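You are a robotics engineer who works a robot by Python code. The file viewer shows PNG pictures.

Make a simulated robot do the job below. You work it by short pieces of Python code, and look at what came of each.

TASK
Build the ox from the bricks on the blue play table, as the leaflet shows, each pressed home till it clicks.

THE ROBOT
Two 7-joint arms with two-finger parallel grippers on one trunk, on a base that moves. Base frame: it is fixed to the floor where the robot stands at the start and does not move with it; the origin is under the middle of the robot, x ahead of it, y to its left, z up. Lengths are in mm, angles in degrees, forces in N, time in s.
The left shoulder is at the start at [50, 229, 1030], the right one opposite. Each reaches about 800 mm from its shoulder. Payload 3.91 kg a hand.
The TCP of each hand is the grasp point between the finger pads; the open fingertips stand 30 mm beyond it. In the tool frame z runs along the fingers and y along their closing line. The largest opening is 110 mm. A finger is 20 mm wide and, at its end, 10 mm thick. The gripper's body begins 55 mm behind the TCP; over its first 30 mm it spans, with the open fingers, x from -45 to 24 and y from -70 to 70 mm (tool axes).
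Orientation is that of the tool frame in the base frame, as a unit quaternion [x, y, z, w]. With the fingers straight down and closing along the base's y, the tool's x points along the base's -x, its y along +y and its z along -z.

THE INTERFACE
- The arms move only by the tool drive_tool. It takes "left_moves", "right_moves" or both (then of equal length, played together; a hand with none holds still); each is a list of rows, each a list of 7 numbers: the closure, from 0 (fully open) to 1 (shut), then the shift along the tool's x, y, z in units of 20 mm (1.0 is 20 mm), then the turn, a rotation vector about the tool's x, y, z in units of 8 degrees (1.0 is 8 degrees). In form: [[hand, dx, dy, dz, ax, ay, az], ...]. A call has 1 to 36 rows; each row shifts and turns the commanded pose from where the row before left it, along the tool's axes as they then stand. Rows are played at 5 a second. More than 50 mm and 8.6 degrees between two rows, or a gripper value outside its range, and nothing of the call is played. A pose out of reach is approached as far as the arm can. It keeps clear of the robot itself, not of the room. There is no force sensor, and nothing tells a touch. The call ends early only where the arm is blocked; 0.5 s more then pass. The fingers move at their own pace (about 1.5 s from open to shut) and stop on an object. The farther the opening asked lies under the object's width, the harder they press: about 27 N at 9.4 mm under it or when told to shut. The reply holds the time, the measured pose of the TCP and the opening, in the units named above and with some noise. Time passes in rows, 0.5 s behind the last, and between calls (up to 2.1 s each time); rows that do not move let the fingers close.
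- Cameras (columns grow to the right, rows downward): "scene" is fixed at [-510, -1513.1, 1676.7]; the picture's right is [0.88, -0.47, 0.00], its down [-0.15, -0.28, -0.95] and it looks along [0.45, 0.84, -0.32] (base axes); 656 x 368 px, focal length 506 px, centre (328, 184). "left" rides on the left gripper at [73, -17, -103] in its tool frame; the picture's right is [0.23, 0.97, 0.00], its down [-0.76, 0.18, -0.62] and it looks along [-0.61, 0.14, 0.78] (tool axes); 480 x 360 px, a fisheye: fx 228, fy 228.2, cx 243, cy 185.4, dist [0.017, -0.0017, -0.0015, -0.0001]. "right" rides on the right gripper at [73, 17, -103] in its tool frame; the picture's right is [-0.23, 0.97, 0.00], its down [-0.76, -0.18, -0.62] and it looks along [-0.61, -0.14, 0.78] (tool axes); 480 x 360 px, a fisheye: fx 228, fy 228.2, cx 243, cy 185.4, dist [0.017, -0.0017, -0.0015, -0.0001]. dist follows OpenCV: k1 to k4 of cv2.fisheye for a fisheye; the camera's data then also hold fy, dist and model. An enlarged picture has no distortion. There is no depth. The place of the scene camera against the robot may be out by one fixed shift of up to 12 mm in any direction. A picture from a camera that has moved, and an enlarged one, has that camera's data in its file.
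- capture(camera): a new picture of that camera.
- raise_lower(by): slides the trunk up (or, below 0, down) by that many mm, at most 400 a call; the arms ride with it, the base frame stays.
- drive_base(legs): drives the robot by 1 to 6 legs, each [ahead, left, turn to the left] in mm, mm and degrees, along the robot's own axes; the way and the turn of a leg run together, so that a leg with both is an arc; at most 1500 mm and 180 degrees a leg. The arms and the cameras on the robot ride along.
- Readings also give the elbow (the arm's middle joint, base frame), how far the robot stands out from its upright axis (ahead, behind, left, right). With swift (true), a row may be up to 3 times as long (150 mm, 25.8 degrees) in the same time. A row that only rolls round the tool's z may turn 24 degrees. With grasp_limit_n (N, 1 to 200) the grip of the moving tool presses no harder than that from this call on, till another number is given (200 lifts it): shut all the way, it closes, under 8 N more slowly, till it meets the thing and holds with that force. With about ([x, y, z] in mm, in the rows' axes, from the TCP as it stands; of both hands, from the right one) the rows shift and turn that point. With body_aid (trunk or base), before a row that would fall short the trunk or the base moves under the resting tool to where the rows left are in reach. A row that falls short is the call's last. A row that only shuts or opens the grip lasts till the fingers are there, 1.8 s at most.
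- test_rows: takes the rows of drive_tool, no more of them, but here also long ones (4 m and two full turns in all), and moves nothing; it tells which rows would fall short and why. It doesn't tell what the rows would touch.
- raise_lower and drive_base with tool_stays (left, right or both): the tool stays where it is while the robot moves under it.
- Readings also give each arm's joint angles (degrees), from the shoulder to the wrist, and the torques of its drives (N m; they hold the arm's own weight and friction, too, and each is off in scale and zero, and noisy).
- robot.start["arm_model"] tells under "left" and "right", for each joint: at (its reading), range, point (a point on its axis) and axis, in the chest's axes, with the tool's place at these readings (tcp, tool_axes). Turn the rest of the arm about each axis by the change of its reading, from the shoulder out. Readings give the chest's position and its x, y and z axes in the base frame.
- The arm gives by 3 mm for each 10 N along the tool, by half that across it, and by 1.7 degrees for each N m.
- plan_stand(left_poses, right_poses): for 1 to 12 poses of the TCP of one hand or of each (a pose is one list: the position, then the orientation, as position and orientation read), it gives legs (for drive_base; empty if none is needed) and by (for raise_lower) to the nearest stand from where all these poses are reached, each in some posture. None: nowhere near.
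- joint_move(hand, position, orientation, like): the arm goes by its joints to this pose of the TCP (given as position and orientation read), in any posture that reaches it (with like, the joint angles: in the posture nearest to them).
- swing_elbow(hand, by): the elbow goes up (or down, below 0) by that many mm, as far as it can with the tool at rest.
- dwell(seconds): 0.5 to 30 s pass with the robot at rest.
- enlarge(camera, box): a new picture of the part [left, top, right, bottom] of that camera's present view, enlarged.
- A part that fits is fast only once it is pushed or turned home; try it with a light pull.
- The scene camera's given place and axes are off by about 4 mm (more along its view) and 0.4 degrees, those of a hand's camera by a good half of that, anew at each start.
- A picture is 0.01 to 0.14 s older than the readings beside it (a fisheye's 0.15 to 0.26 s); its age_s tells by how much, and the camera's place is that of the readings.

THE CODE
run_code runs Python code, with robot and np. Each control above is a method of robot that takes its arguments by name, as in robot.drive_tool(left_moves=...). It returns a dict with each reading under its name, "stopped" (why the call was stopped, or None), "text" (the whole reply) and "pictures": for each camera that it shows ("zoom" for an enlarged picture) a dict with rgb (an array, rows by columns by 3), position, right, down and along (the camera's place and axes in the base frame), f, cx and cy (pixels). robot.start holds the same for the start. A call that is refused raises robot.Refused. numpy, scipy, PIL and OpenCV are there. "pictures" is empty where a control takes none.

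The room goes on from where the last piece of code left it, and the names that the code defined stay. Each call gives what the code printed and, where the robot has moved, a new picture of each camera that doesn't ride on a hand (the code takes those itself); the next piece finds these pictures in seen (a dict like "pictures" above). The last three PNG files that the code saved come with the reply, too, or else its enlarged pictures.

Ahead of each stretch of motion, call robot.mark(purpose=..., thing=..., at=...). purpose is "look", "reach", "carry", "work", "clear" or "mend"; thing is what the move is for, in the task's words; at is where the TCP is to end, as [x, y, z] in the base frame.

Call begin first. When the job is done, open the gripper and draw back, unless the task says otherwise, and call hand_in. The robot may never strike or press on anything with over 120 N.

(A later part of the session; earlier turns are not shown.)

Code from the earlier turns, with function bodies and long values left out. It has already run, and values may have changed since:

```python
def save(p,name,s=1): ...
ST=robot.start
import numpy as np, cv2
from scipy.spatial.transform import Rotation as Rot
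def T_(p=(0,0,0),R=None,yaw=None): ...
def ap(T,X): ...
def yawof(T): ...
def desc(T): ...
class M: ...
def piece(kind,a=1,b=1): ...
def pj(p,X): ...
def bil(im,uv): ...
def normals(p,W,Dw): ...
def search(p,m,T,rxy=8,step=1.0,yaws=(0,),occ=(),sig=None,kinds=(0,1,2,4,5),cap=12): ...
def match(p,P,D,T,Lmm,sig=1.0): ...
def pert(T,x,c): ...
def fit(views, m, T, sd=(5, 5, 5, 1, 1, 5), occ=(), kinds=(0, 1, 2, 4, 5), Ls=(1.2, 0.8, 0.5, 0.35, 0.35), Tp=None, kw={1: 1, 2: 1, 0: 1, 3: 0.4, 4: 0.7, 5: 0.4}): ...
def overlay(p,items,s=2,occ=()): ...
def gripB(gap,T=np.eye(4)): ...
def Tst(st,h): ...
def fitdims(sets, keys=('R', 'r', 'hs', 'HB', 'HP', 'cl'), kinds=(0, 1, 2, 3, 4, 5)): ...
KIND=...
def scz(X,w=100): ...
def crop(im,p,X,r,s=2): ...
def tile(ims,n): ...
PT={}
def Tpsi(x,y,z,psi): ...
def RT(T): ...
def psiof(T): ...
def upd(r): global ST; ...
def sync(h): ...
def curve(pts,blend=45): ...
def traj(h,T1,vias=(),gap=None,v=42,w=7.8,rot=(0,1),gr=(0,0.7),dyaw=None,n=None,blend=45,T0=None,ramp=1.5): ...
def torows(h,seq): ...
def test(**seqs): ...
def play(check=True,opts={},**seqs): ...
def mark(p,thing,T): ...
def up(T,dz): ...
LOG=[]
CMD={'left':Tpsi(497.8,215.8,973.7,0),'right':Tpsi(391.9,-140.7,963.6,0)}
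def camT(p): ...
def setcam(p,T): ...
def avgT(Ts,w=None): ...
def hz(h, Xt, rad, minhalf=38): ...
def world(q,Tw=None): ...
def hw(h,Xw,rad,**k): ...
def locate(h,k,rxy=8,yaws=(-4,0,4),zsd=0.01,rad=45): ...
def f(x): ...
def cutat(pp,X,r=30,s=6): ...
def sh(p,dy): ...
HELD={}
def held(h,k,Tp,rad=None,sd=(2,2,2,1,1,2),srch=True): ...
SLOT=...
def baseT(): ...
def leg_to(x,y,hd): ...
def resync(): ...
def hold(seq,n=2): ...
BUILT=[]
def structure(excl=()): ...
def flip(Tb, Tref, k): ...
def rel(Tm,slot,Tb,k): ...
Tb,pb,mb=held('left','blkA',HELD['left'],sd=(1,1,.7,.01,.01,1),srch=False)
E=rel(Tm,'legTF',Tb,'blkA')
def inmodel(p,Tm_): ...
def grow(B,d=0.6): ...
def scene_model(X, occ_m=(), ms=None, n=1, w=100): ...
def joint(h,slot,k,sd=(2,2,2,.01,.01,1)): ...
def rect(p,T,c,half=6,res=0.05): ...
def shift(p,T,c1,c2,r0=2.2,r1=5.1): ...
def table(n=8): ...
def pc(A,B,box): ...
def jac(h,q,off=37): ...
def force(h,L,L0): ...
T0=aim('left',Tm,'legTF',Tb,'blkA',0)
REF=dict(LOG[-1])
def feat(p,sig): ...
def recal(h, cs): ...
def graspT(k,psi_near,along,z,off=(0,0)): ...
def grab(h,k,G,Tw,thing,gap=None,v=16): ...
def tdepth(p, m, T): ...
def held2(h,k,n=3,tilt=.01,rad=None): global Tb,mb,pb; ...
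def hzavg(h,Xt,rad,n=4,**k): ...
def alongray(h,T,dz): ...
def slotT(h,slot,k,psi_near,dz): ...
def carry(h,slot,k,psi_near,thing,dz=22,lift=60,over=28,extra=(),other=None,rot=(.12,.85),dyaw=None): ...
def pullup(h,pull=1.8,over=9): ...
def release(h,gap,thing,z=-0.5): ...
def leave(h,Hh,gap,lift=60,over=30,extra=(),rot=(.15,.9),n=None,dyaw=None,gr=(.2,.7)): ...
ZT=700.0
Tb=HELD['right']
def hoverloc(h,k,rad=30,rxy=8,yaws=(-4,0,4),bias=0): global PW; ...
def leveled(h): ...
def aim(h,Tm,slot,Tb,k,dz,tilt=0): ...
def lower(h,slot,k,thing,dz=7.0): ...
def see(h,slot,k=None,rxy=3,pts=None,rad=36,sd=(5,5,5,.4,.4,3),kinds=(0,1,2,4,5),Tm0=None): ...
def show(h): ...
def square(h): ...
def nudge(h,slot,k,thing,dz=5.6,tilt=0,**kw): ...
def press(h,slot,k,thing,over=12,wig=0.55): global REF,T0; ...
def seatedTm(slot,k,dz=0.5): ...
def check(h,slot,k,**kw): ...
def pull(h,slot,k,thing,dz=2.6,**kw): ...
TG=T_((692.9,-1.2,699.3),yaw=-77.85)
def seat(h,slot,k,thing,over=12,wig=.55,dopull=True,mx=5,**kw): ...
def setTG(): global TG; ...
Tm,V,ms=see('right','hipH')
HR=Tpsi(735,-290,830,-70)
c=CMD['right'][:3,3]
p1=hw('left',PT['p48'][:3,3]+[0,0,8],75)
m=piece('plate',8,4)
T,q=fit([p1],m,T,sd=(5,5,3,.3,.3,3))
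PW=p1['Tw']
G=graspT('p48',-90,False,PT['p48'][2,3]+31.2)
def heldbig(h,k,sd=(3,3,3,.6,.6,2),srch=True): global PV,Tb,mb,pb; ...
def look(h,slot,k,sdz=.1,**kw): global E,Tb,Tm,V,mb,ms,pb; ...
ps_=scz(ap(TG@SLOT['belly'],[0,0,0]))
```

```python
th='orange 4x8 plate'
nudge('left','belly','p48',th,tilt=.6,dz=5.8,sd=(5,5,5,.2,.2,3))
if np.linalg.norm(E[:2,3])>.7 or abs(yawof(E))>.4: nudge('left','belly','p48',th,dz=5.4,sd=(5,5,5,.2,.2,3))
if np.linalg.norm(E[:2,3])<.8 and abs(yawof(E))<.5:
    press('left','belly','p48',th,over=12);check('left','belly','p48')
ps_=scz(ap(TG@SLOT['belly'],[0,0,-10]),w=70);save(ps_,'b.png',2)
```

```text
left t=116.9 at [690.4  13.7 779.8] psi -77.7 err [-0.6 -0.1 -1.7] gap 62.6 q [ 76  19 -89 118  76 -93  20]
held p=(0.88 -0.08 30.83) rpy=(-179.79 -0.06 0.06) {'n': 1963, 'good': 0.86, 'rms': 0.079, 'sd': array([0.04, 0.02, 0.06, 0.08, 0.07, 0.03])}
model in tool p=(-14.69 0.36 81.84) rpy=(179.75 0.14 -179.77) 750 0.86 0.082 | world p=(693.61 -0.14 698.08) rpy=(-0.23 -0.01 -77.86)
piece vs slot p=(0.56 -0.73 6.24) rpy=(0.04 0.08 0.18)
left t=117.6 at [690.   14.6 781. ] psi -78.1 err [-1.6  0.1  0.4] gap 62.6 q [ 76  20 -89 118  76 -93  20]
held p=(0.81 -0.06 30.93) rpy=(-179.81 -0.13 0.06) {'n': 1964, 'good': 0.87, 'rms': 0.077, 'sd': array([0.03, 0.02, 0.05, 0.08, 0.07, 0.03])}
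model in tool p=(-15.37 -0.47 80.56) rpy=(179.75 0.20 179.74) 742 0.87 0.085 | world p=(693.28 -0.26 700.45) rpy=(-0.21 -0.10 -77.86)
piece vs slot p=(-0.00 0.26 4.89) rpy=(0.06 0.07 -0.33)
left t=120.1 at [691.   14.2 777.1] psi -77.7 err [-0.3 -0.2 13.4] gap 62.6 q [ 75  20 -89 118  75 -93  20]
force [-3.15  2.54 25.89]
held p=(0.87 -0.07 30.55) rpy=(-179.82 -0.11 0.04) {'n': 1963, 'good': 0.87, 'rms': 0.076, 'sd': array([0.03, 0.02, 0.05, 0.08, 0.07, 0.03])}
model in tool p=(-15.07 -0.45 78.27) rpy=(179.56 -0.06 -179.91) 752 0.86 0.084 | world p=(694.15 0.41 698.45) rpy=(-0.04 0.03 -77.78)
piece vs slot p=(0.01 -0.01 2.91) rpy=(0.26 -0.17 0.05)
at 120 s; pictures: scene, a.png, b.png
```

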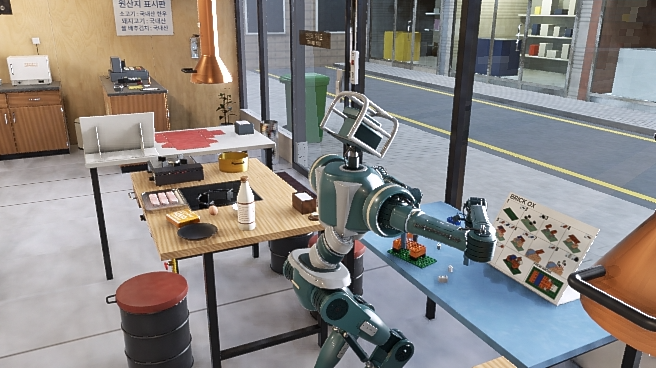

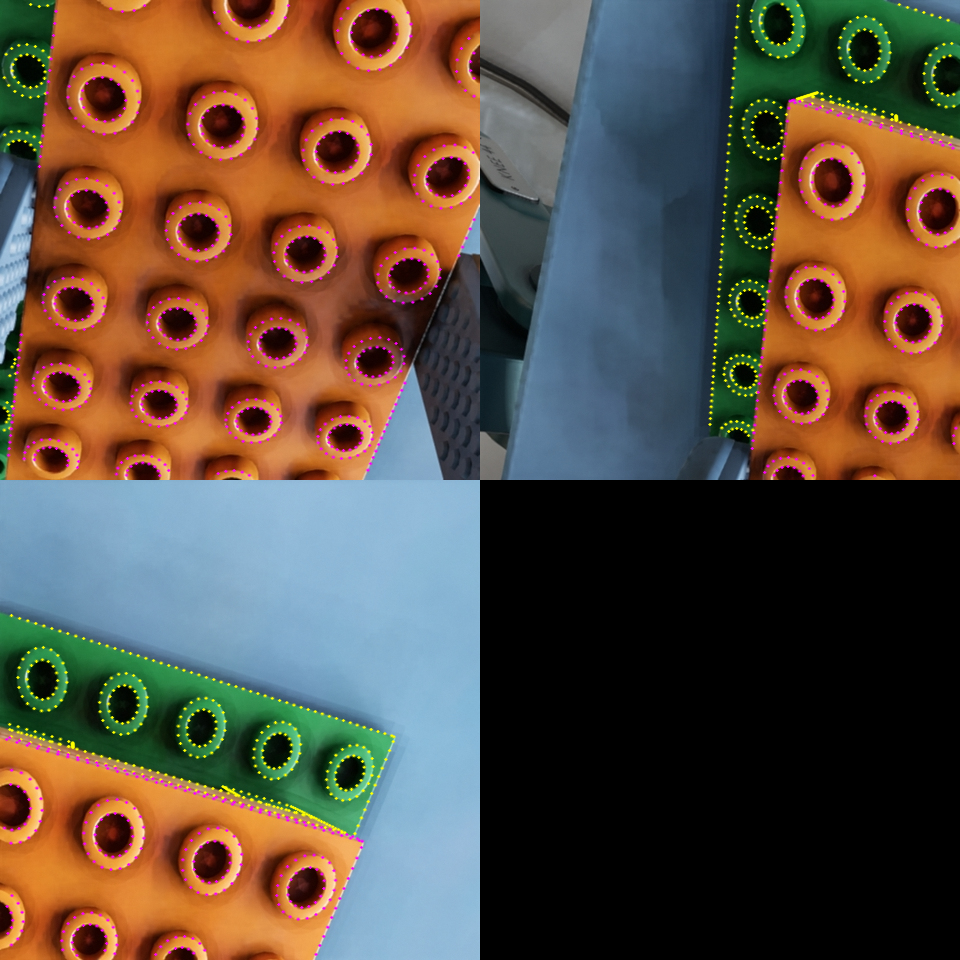

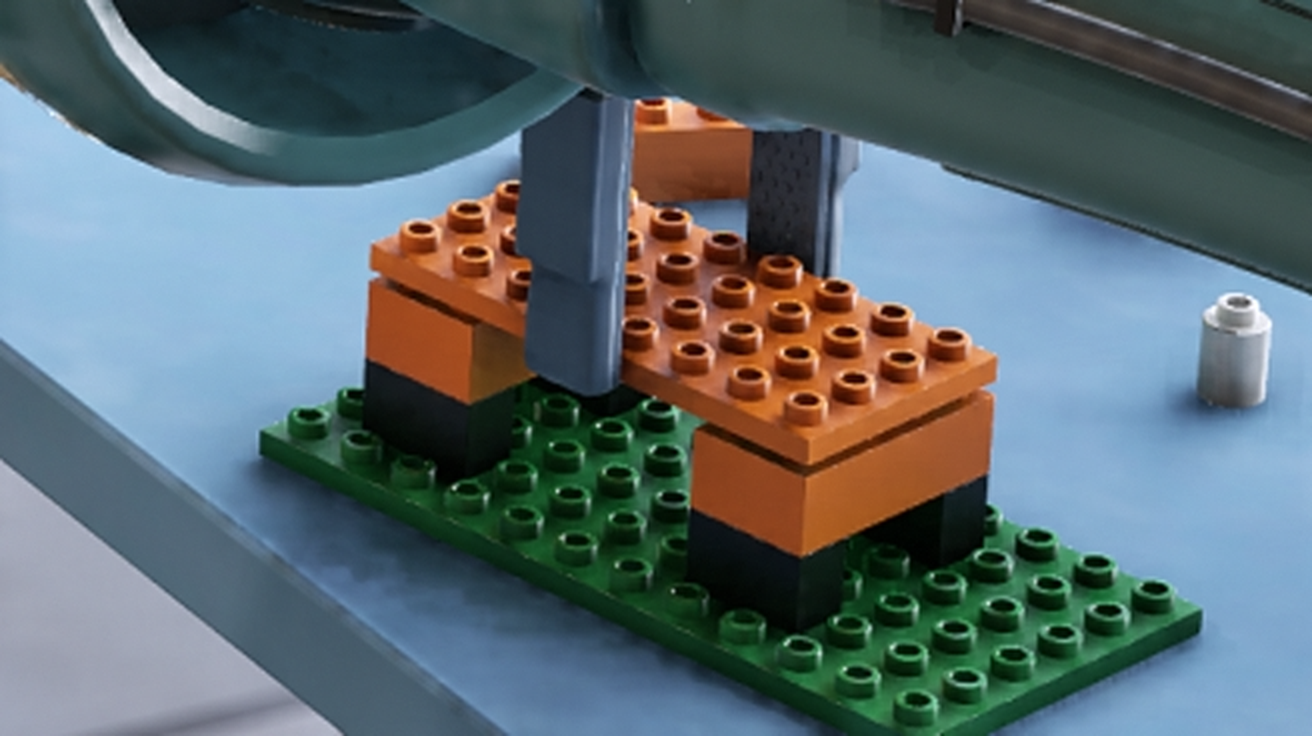

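```python
mark('work',th,T0)
play(left=[(up(T0,z),0) for z in(-14,-16,-18,-19,-19)],check=False);print(force('left',ST,REF)[0])
check('left','belly','p48')
```

```text
left t=121.2 at [692.   14.3 769.3] psi -77.7 err [ 0.7 -0.1 12.6] gap 62.5 q [ 74  20 -90 117  74 -92  20]
[-2.87  3.12 27.75]
held p=(1.90 -0.75 27.90) rpy=(-177.53 1.07 0.40) {'n': 1933, 'good': 0.42, 'rms': 0.155, 'sd': array([0.05, 0.03, 0.08, 0.11, 0.1 , 0.03])}
model in tool p=(-13.97 -0.23 72.04) rpy=(-179.39 -0.48 -179.93) 683 0.67 0.107 | world p=(694.65 0.47 697.87) rpy=(0.96 0.36 -77.80)
piece vs slot p=(-0.24 -0.07 -0.79) rpy=(-3.08 0.59 -0.33)
at 121 s; pictures: scene, a.png
```

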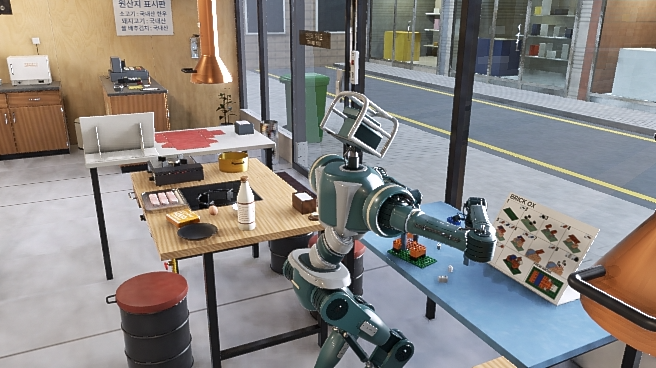

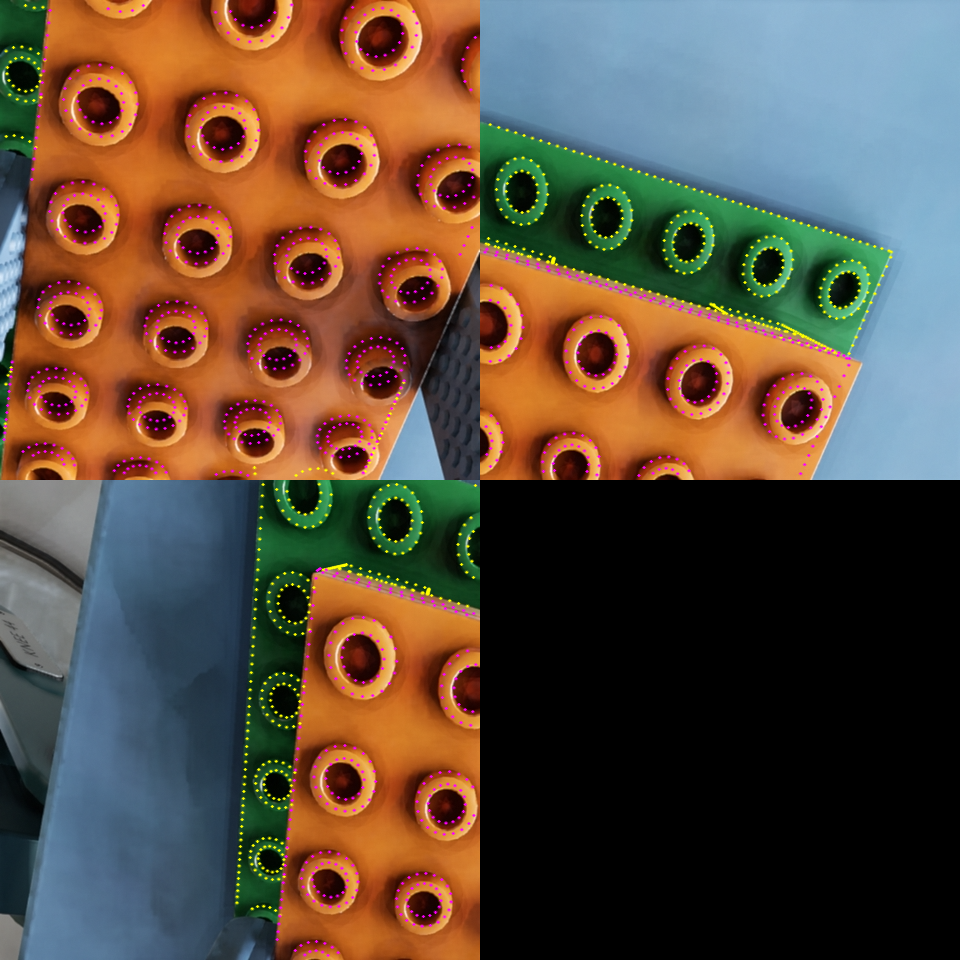

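```python
HELD['left']=T_((1.3,-0.1,24),Rot.from_euler('xyz',[180,0,0],degrees=True))
heldbig('left','p48',sd=(3,3,3,1,1,1));Tm,V,ms=see('left','belly','p48',Tm0=T_((-14.3,-0.3,71.7),Rot.from_euler('xyz',[180,0,180],degrees=True)),sd=(5,5,5,.3,.3,3));E=rel(Tm,'belly',Tb,'p48')
ps_=scz(ap(TG@SLOT['belly'],[0,0,-10]),w=70);save(ps_,'b.png',2)
```

```text
held p=(1.78 -0.05 23.33) rpy=(179.79 0.00 -0.04) {'n': 1787, 'good': 0.86, 'rms': 0.078, 'sd': array([0.04, 0.02, 0.05, 0.09, 0.08, 0.03])}
model in tool p=(-14.08 -0.41 70.65) rpy=(179.61 -0.12 -180.00) 718 0.86 0.08 | world p=(694.49 0.33 699.26) rpy=(-0.04 0.01 -77.73)
piece vs slot p=(0.04 0.04 2.49) rpy=(0.60 -0.12 0.04)
at 121 s; pictures: b.png
```

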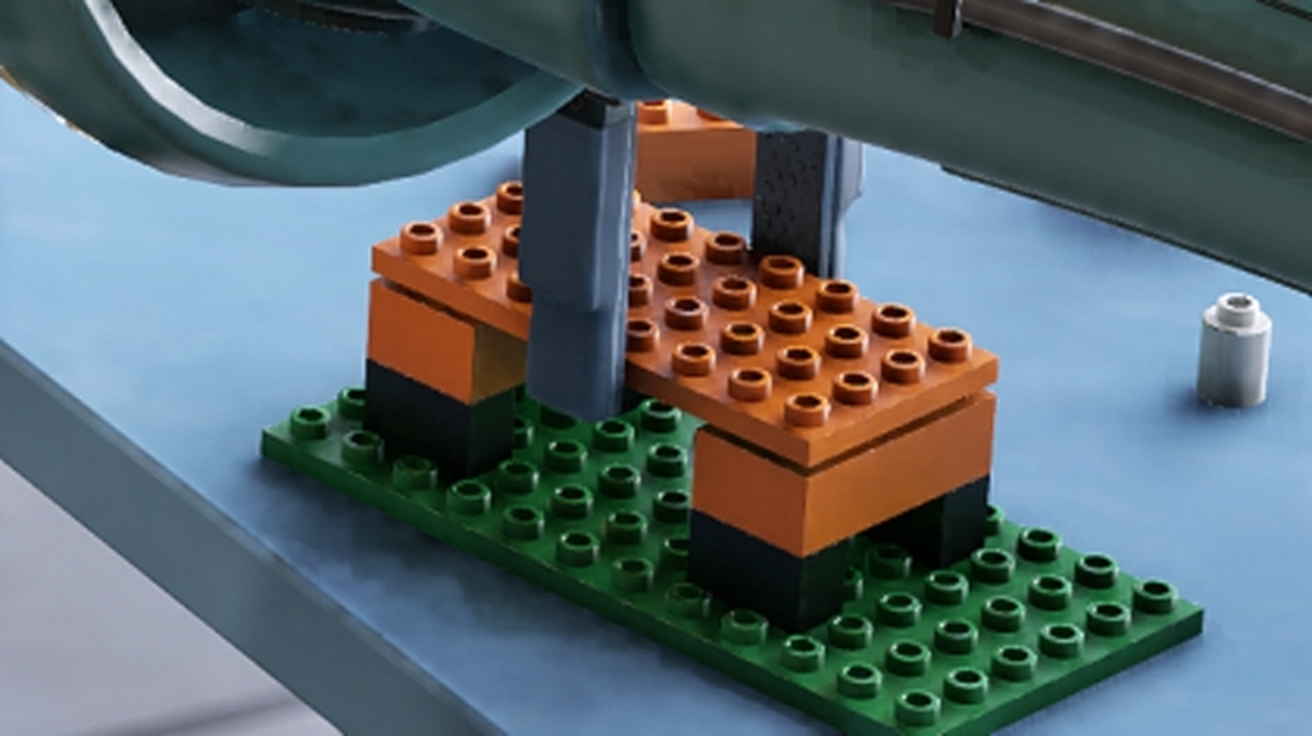

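```python
TT=up(T0,10)@T_((1.5,0,0))
mark('work',th,TT)
play(left=[(up(T0,-12),0),(up(T0,-6),0),(up(T0,-5),0),(up(T0,-5),73)],check=False)
S=[(up(TT,z),g) for z,g in((-10,73),(-2,73),(5,73),(7.5,73),(7.5,38))]
play(left=S,check=False);REF=dict(LOG[-1])
HELD['left']=T_((0.3,-0.1,46),Rot.from_euler('xyz',[180,0,0],degrees=True))
heldbig('left','p48',sd=(3,3,3,1,1,1));print('fingertips above the studs',Tb[2,3]-10.9-30)
```

```text
left t=122.3 at [689.8  14.5 770.1] psi -77.7 err [-1.5  0.1 -0.6] gap 73.0 q [ 74  20 -90 118  75 -93  20]
left t=124.1 at [690.7  16.8 794. ] psi -77.7 err [-0.3  0.9  0.8] gap 37.5 q [ 76  20 -87 119  78 -95  20]
held p=(0.57 0.41 46.03) rpy=(179.41 -0.08 -0.09) {'n': 1641, 'good': 0.87, 'rms': 0.075, 'sd': array([0.04, 0.03, 0.07, 0.12, 0.07, 0.03])}
fingertips above the studs 5.125261845590742
at 124 s; pictures: scene, 603_zoom.png, 604_zoom.png, 605_zoom.png
```

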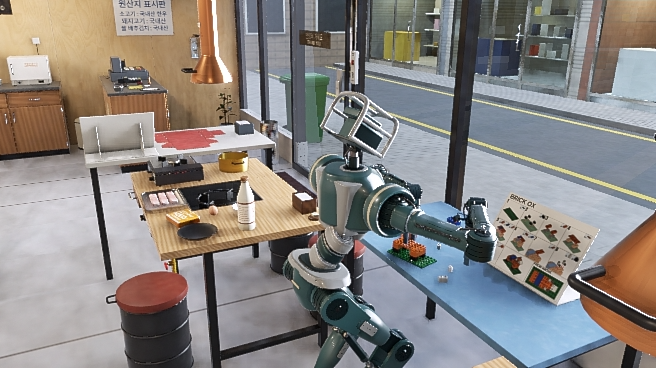

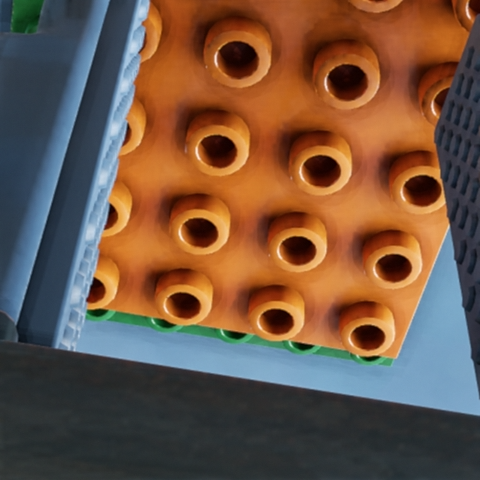

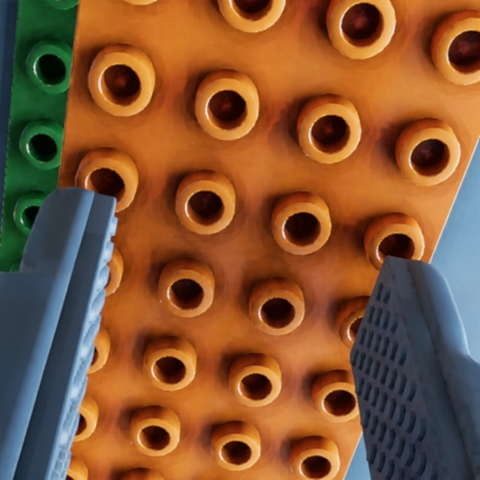

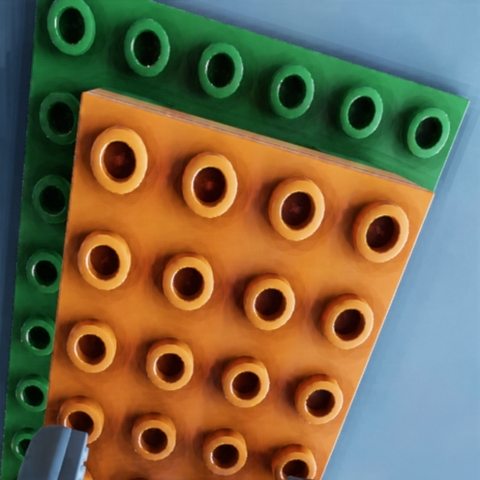

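```python
mark('work',th,TT)
play(left=[(up(TT,z),38) for z in(4.5,2,-1,-5,-9,-13,-17,-20,-20,-20)],check=False);print(force('left',ST,REF)[0])
HELD['left']=T_((0.8,0.2,41),Rot.from_euler('xyz',[180,0,0],degrees=True))
heldbig('left','p48',sd=(3,3,3,1,1,1));Tm,V,ms=see('left','belly','p48',Tm0=seatedTm('belly','p48',1.0),sd=(5,5,5,.3,.3,3));E=rel(Tm,'belly',Tb,'p48')
ps_=scz(ap(TG@SLOT['belly'],[0,0,-10]),w=70);save(ps_,'b.png',2)
```

```text
left t=126.2 at [691.6  14.9 785. ] psi -77.7 err [ 0.6 -1.  19.3] gap 37.7 q [ 77  20 -88 118  77 -93  20]
[-3.96  4.24 39.79]
held p=(0.66 0.13 40.92) rpy=(179.91 0.13 -0.10) {'n': 1582, 'good': 0.87, 'rms': 0.076, 'sd': array([0.04, 0.03, 0.07, 0.12, 0.07, 0.03])}
model in tool p=(-15.24 -0.24 85.87) rpy=(179.53 -0.14 179.95) 1015 0.86 0.084 | world p=(694.68 1.06 699.97) rpy=(-0.23 0.12 -77.65)
piece vs slot p=(-0.01 0.01 0.11) rpy=(0.55 -0.02 0.06)
at 126 s; pictures: scene, b.png
```

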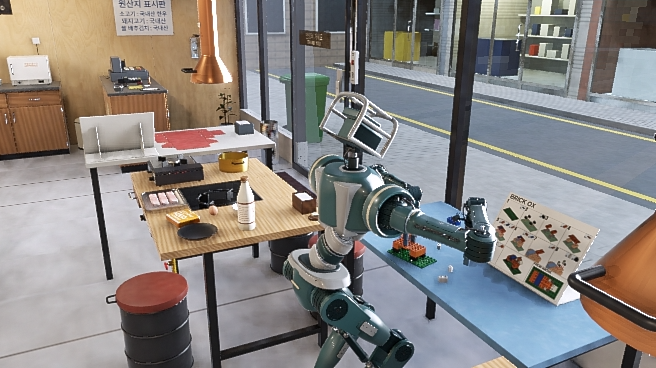

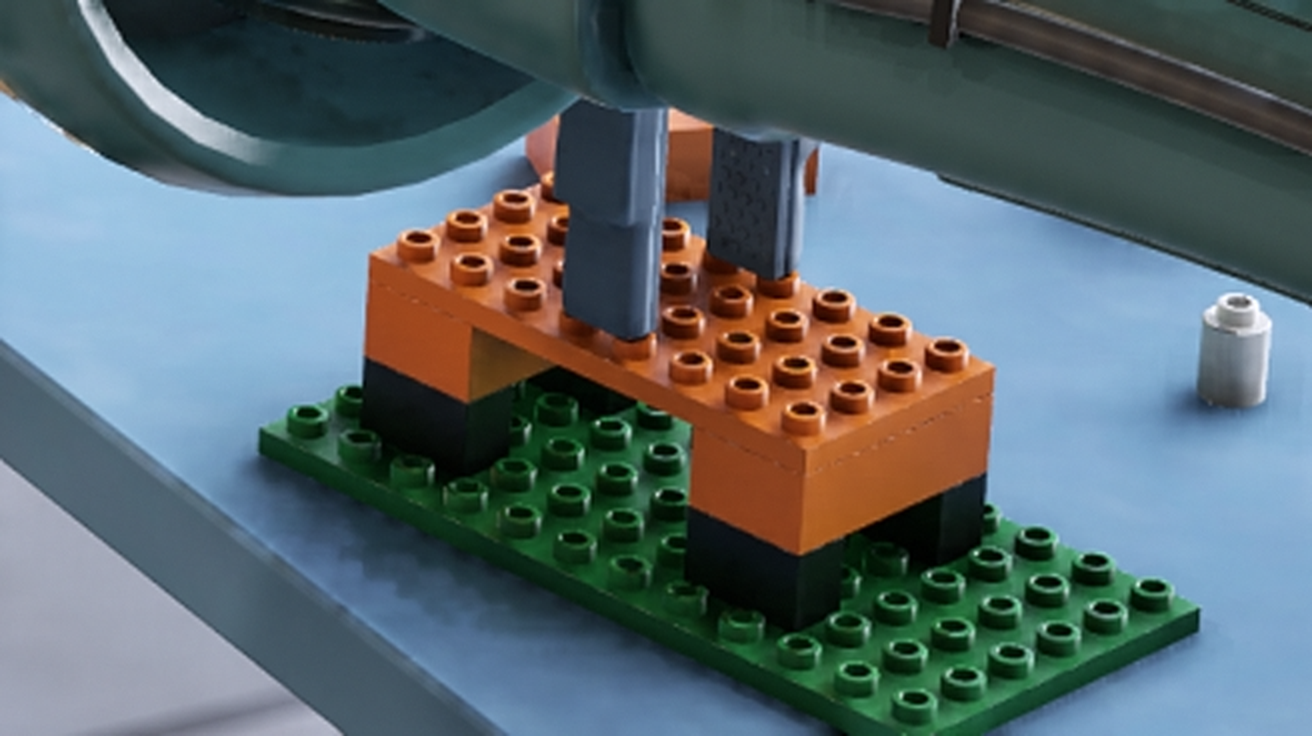

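```python
mark('work',th,TT)
play(left=[(up(TT,z),38) for z in(-23,-25,-25)],check=False);print(force('left',ST,REF)[0])
heldbig('left','p48',sd=(3,3,3,1,1,1));Tm,V,ms=see('left','belly','p48',Tm0=seatedTm('belly','p48',0),sd=(5,5,5,.3,.3,3));E=rel(Tm,'belly',Tb,'p48')
ps_=scz(ap(TG@SLOT['belly'],[0,0,-10]),w=70);save(ps_,'b.png',2)
```

```text
STOPPED: stopped in row 3 (left hand): the arm was blocked; the commanded pose is now the measured one
left t=127.4 at [692.8  16.7 785.4] psi -77.7 err [ 1.8  0.8 24.7] gap 38.0 q [ 77  20 -88 118  78 -94  20]
[-0.86  2.31  4.88]
held p=(1.60 -1.80 40.96) rpy=(179.69 -0.32 -0.09) {'n': 1626, 'good': 0.86, 'rms': 0.074, 'sd': array([0.04, 0.03, 0.06, 0.12, 0.07, 0.03])}
model in tool p=(-14.61 -1.82 85.71) rpy=(-179.86 0.26 179.99) 913 0.83 0.091 | world p=(694.52 2.56 699.76) rpy=(0.24 -0.17 -77.61)
piece vs slot p=(-0.01 0.13 0.02) rpy=(0.17 -0.05 0.08)
at 127 s; pictures: scene, b.png
```

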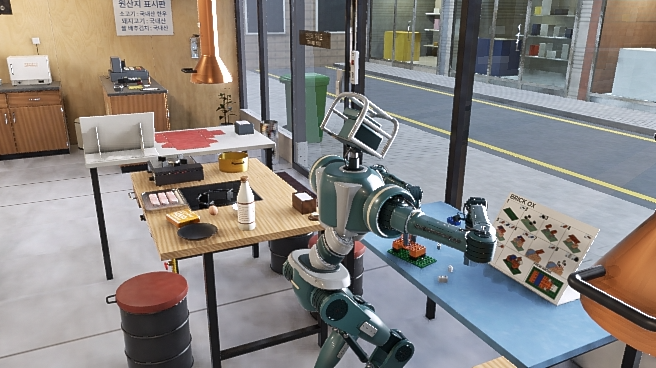

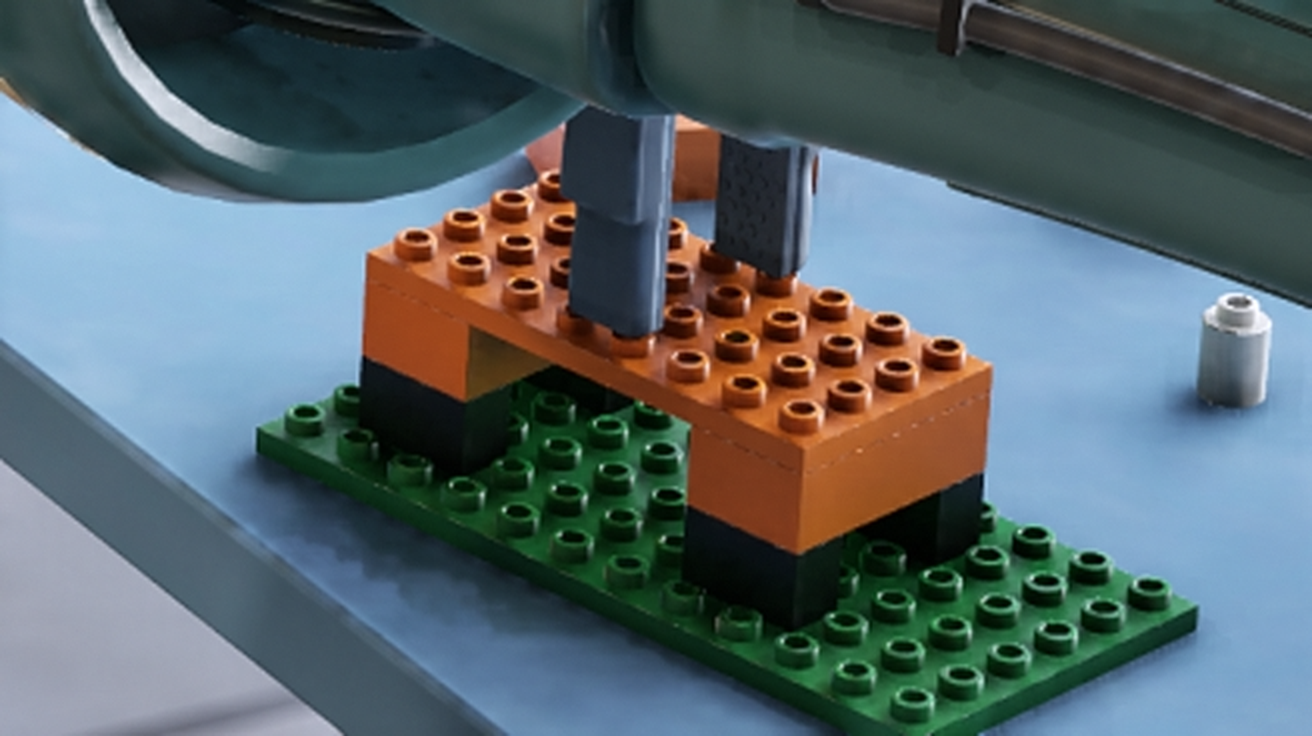

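```python
BUILT.append(('p48','belly'));setTG()
sync('left');CMD['left']=Tpsi(*CMD['left'][:3,3],psiof(CMD['left']))
def fetch(h,k,psi,along,thing,gap,zg=37.5,hov=38,rad=45,bias=.1,lift=45,over=40,rot=(.2,.95),extra=(),go=True,**others):
    G=graspT(k,psi,along,ZT+zg);Hh=up(G,hov);mark('reach',thing,G)
    play(**{h:hold(leave(h,Hh,gap,lift=lift,over=over,rot=rot,gr=(.25,.7),extra=extra))},**others)
    g=hoverloc(h,k,rad=rad,bias=bias)
    if g>.7 and go: take(h,k,psiof(G),along,thing,zg)
def take(h,k,psi,along,thing,zg=37.5,off=(0,0)):
    G=graspT(k,psi,along,PT[k][2,3]+zg,off);grab(h,k,G,PW,thing);held2(h,k,n=1);leveled(h);held2(h,k)
    save(overlay(pb,[(mb,Tb)],s=1.2),'a.png')
fetch('left','orD',-100,True,'orange 2x4 brick',88,lift=35)
```

```text
left t=130.3 at [742.4 397.  775.9] psi -113.1 err [-1.4 -0.9  0.4] gap 88.1 q [ 73  83 -84 114  84 -81 -82]
left orD p=(742.99 397.33 700.00) rpy=(-0.10 -0.42 -22.76) 0.54 0.74 0.103
p=(743.02 397.56 700.51) rpy=(-0.11 -0.42 -22.75) {'n': 472, 'good': 0.78, 'rms': 0.092, 'sd': array([0.04, 0.1 , 0.21, 0.01, 0.01, 0.1 ])} moved [-0.8 -0.4  2.2]
left t=133.2 at [743.4 398.7 735.7] psi -112.7 err [-1.1  1.1 -1.8] gap 62.7 q [ 68  81 -86 112  80 -75 -81]
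held (edges) p=(0.91 -0.11 35.20) rpy=(180.00 -0.00 90.07) {'n': 441, 'good': 0.78, 'rms': 0.091, 'sd': array([0.08, 0.04, 0.14, 0.01, 0.01, 0.08])}
held (studs 8) p=(0.82 -0.09 35.36) rpy=(180.00 -0.00 90.07)
pitch -0.02763968738390743
held (edges) p=(0.86 -0.12 35.34) rpy=(-179.98 -0.00 90.05) {'n': 441, 'good': 0.77, 'rms': 0.097, 'sd': array([0.09, 0.04, 0.14, 0.01, 0.01, 0.08])}
held (studs 8) p=(0.76 -0.09 35.50) rpy=(-179.98 -0.00 90.05)
at 133 s; pictures: scene, b.png, a.png
```

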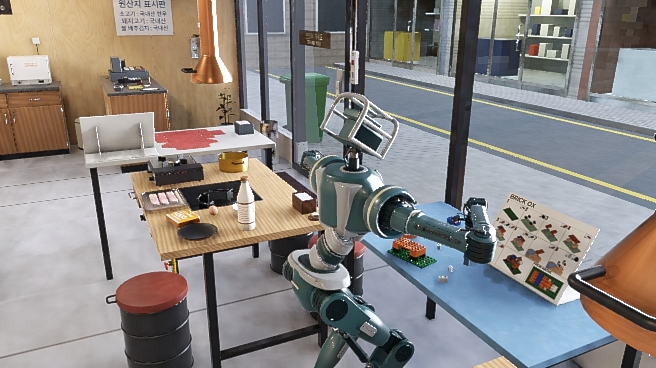

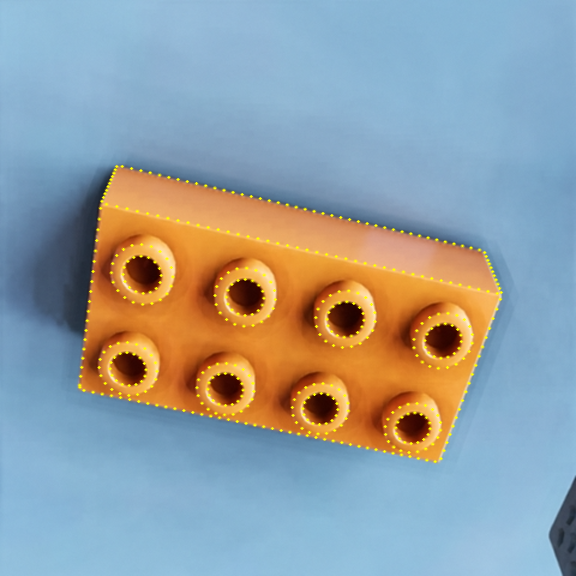

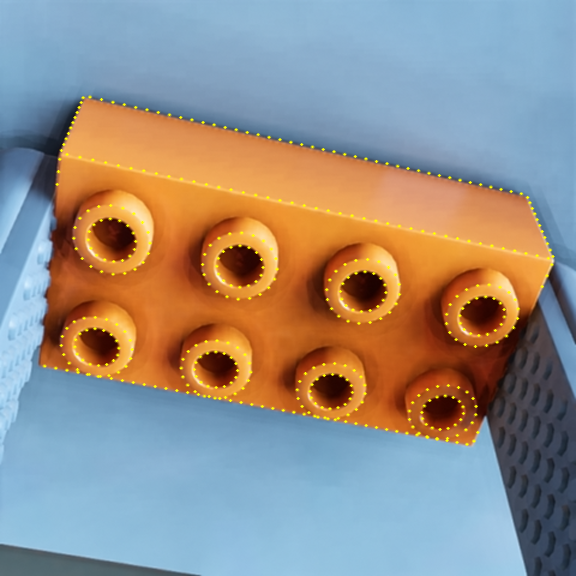

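```python
th='orange 2x4 brick'
carry('left','front','orD',-77,th,dz=10.5,lift=88,over=36)
look('left','front','orD',rxy=5)
ok=seat('left','front','orD',th,over=12.5);print(ok)
```

```text
left t=136.8 at [699.2 -29.1 794.8] psi -77.9 err [-2.5  0.4 -1.6] gap 62.6 q [ 79  11 -88 110  80 -94  21]
held p=(0.77 -0.09 35.42) rpy=(-179.98 -0.00 90.06) 0.83 0.084
model in tool p=(31.09 1.16 94.93) rpy=(180.00 0.11 179.79) 2180 0.88 0.079 | world p=(693.98 1.95 699.71) rpy=(-0.12 0.04 -77.68)
piece vs slot p=(-1.36 1.57 8.26) rpy=(0.13 -0.00 -0.27)
left t=137.5 at [702.  -31.1 793.4] psi -77.3 err [-1.3 -0.5 -0.6] gap 62.6 q [ 78  11 -88 110  80 -94  21]
held p=(0.76 -0.09 35.42) rpy=(-179.98 -0.00 90.06) 0.85 0.084
model in tool p=(31.91 0.10 93.76) rpy=(179.99 0.09 -179.75) 2178 0.89 0.078 | world p=(694.57 1.22 699.49) rpy=(-0.18 0.12 -77.60)
piece vs slot p=(-0.07 0.75 7.09) rpy=(0.12 -0.01 0.19)
left t=140.2 at [701.8 -31.5 786.7] psi -77.4 err [-1.8 -0.1 12.3] gap 62.6 q [ 78  11 -88 109  78 -93  20]
force [-1.64  1.2  25.23]
held p=(0.83 -0.11 35.29) rpy=(-179.98 -0.00 90.05) 0.89 0.094
model in tool p=(32.89 -0.21 86.37) rpy=(179.91 0.04 -179.98) 2177 0.89 0.082 | world p=(694.56 0.57 700.74) rpy=(-0.02 0.02 -77.43)
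piece vs slot p=(0.02 -0.09 -0.14) rpy=(0.07 -0.09 -0.02)
left t=141.2 at [702.4 -32.8 787.3] psi -77.4 err [-1.2 -1.4 -2.2] gap 62.6 q [ 78  11 -88 109  79 -93  20]
held p=(0.83 -0.11 35.29) rpy=(-179.98 -0.00 90.04) 0.89 0.093
model in tool p=(32.91 -0.20 86.40) rpy=(179.92 0.02 -179.99) 2176 0.89 0.081 | world p=(694.60 -0.43 701.30) rpy=(-0.29 0.03 -77.43)
piece vs slot p=(0.02 -0.09 -0.09) rpy=(0.04 -0.08 -0.02)
PULL: hand rose 0.6, model rose 0.6, gap -0.09
True
at 141 s; pictures: scene, a.png
```

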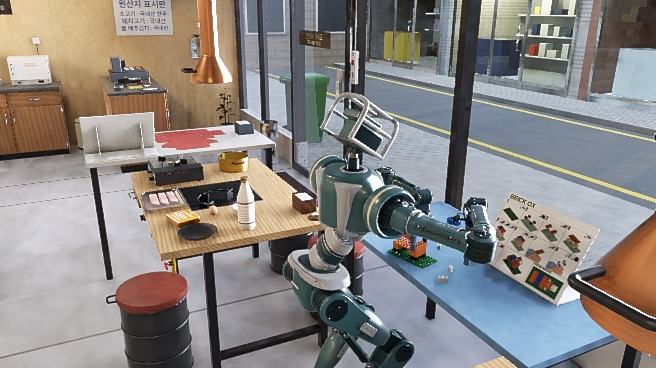

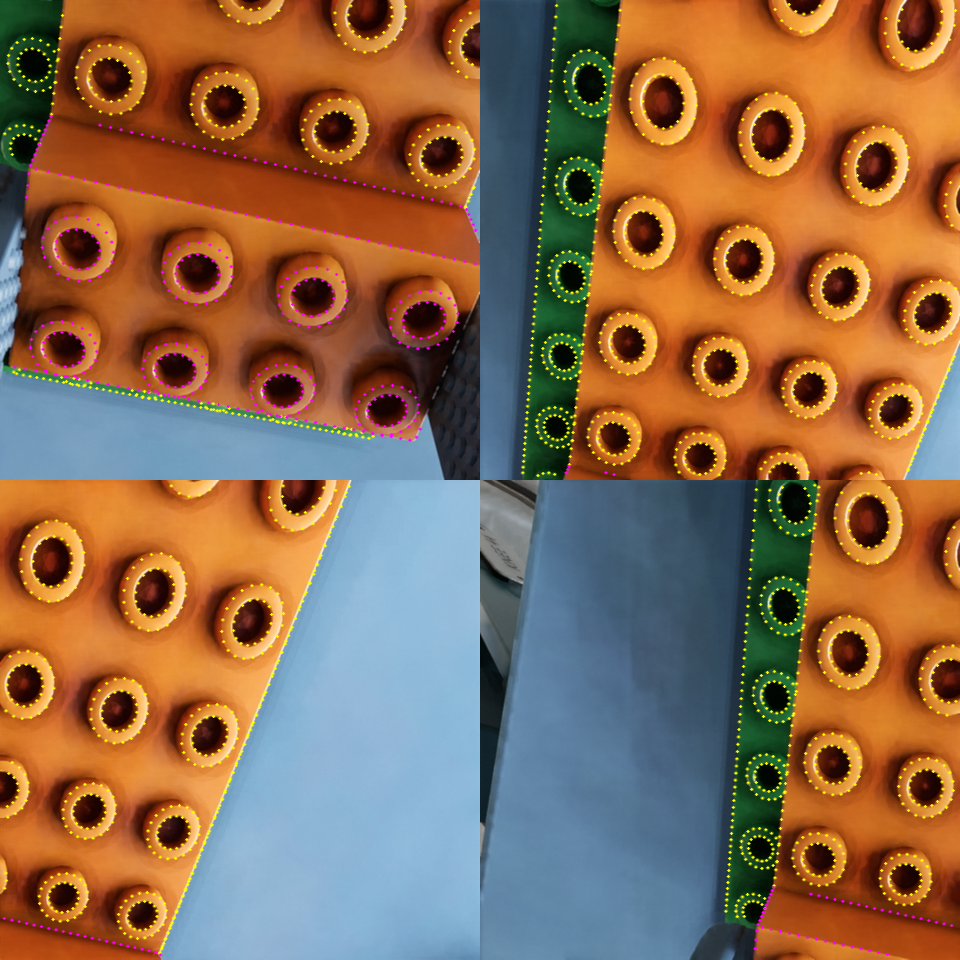

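```python
setTG();release('left',78,th,z=0);BUILT.append(('orD','front'))
PT['orE'][:3,:3]=T_(yaw=yawof(PT['orE']))[:3,:3]
fetch('left','orE',-10,True,th,88,lift=55,over=55)
```

```text
left t=142.0 at [701.  -33.  783.9] psi -77.4 err [-2.6 -1.6 -3. ] gap 77.6 q [ 78  11 -88 109  78 -93  20]
left t=145.5 at [848.7 405.4 772.8] psi -10.0 err [-3.2  0.3 -2.7] gap 87.2 q [ 72  65 -79  88  83 -85  12]
left orE p=(850.27 407.78 700.00) rpy=(-0.00 -0.00 80.07) 0.61 0.91 0.077
p=(850.27 407.78 700.01) rpy=(-0.00 -0.00 80.07) {'n': 472, 'good': 0.91, 'rms': 0.077, 'sd': array([0.09, 0.03, 0.18, 0.01, 0.01, 0.09])} moved [-1.6  2.6 -0.5]
left t=147.9 at [852.1 407.3 738.4] psi -10.0 err [-1.7  0.6 -1.5] gap 62.5 q [ 69  64 -80  85  82 -80  12]
held (edges) p=(1.53 -0.15 38.20) rpy=(180.00 0.00 90.01) {'n': 442, 'good': 0.92, 'rms': 0.085, 'sd': array([0.08, 0.03, 0.13, 0.01, 0.01, 0.08])}
held (studs 8) p=(1.52 -0.14 38.23) rpy=(180.00 0.00 90.01)
pitch -0.12871719997210698
held (edges) p=(1.57 -0.14 38.17) rpy=(-179.87 0.00 90.01) {'n': 442, 'good': 0.93, 'rms': 0.089, 'sd': array([0.08, 0.03, 0.14, 0.01, 0.01, 0.08])}
held (studs 8) p=(1.58 -0.14 38.16) rpy=(-179.87 0.00 90.01)
at 148 s; pictures: scene, b.png, a.png
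```

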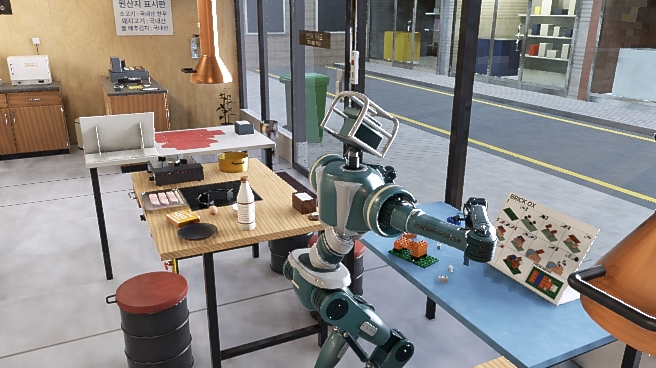

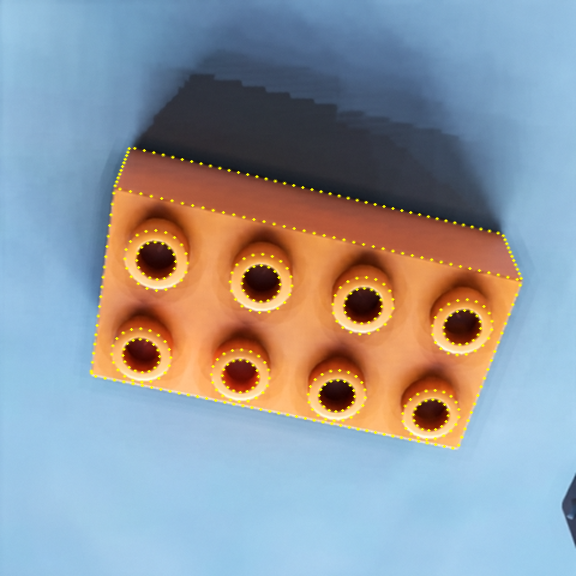

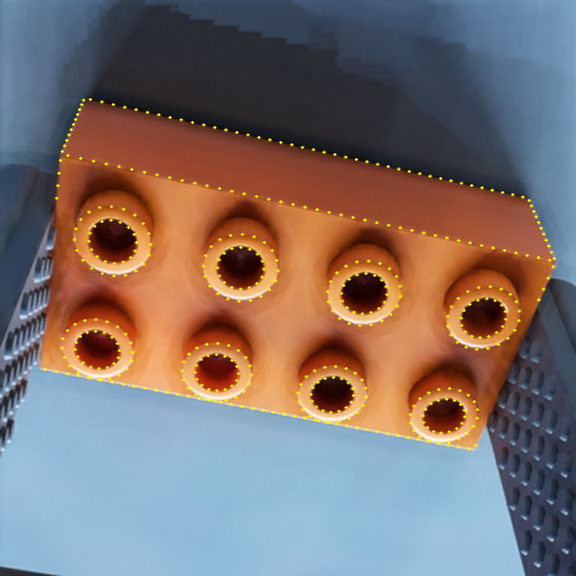

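```python
CMD['left'][:3,3]+=[-1.8,-0.2,-1.7]
def carry(h,slot,k,psi_near,thing,dz=10.5,lift=60,over=28,extra=(),other=None,rot=(.12,.85),dyaw=None,off=(0,0)):
    T1=slotT(h,slot,k,psi_near,dz);c=CMD[h][:3,3];mark('carry',thing,up(T1,-dz))
    T1[:3,3]+=TG[:3,:3]@np.r_[off,0]
    s=hold(traj(h,T1,vias=[c+[0,0,lift],*extra,T1[:3,3]+[0,0,over]],rot=rot,blend=28,dyaw=dyaw),2)
    return play(**{h:s},**(other(len(s)) if other else {}))
carry('left','mid','orE',-77,th,dz=10.5,lift=90,over=40,off=(-4,0),rot=(.1,.75))
look('left','mid','orE',rxy=5)
ok=seat('left','mid','orE',th,over=12.5,mx=7,wig=.45);print(ok)
```

```text
left t=151.4 at [694.2   2.6 798.3] psi -77.5 err [ 0.   0.6 -0.9] gap 62.5 q [ 79  17 -87 116  80 -94  21]
held p=(1.66 -0.07 38.15) rpy=(-179.87 0.00 90.00) 0.85 0.096
model in tool p=(-3.62 4.24 98.81) rpy=(179.95 -0.21 177.60) 2301 0.9 0.08 | world p=(699.10 0.08 699.49) rpy=(-0.03 -0.02 -75.10)
piece vs slot p=(-4.13 5.69 9.44) rpy=(-0.08 -0.06 -2.40)
left t=152.1 at [701.7  -3.5 797.1] psi -74.9 err [ 1.9 -1.1  0.9] gap 62.5 q [ 78  16 -87 114  80 -94  22]
held p=(1.64 -0.07 38.16) rpy=(-179.87 0.00 90.02) 0.87 0.101
model in tool p=(2.21 -1.56 96.31) rpy=(179.91 -0.14 -179.80) 2377 0.87 0.084 | world p=(699.29 -1.07 700.30) rpy=(-0.06 0.02 -75.09)
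piece vs slot p=(1.40 -0.42 6.95) rpy=(-0.01 -0.09 0.19)
left t=152.8 at [698.1  -3.3 795.6] psi -74.9 err [-0.2 -1.   0.9] gap 62.5 q [ 78  16 -87 115  79 -94  23]
held p=(1.64 -0.07 38.15) rpy=(-179.87 0.00 90.00) 0.89 0.1
model in tool p=(1.70 0.88 95.17) rpy=(179.90 -0.23 -179.88) 2326 0.87 0.08 | world p=(699.43 -1.41 700.38) rpy=(-0.08 0.04 -75.08)
piece vs slot p=(-1.05 0.17 5.81) rpy=(-0.10 -0.10 0.12)
NOT PRESSED
False
at 153 s; pictures: scene, a.png
```

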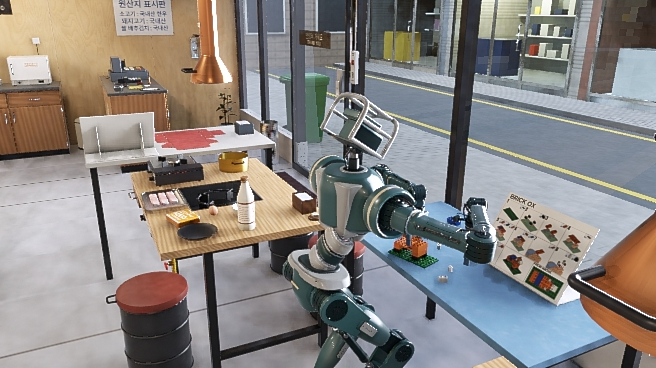

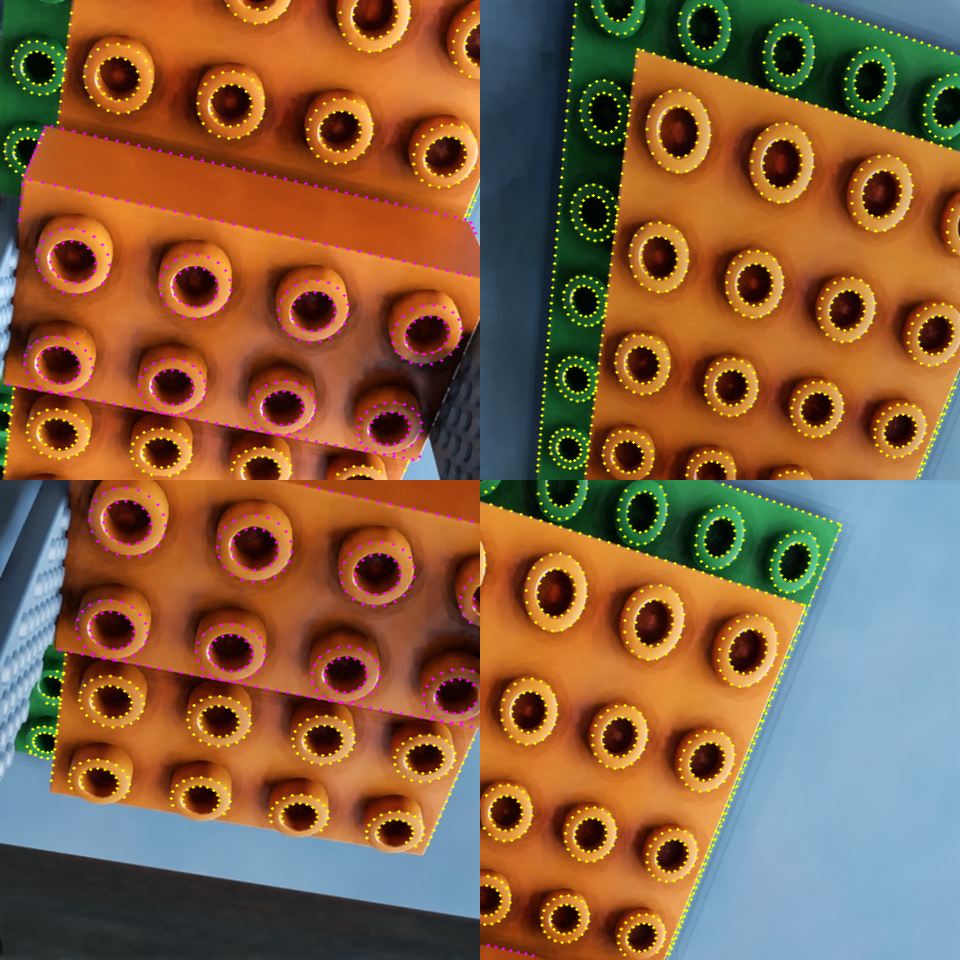

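```python
setTG();upd(robot.dwell(seconds=0.5));look('left','mid','orE',rxy=3)
```

```text
held p=(1.65 -0.07 38.15) rpy=(-179.87 0.00 90.00) 0.9 0.1
model in tool p=(1.61 0.79 95.11) rpy=(179.93 -0.19 -179.85) 2291 0.88 0.079 | world p=(699.46 -1.40 700.42) rpy=(-0.06 0.01 -75.09)
piece vs slot p=(-0.94 0.22 5.76) rpy=(-0.06 -0.07 0.14)
at 153 s; pictures: scene, a.png
```

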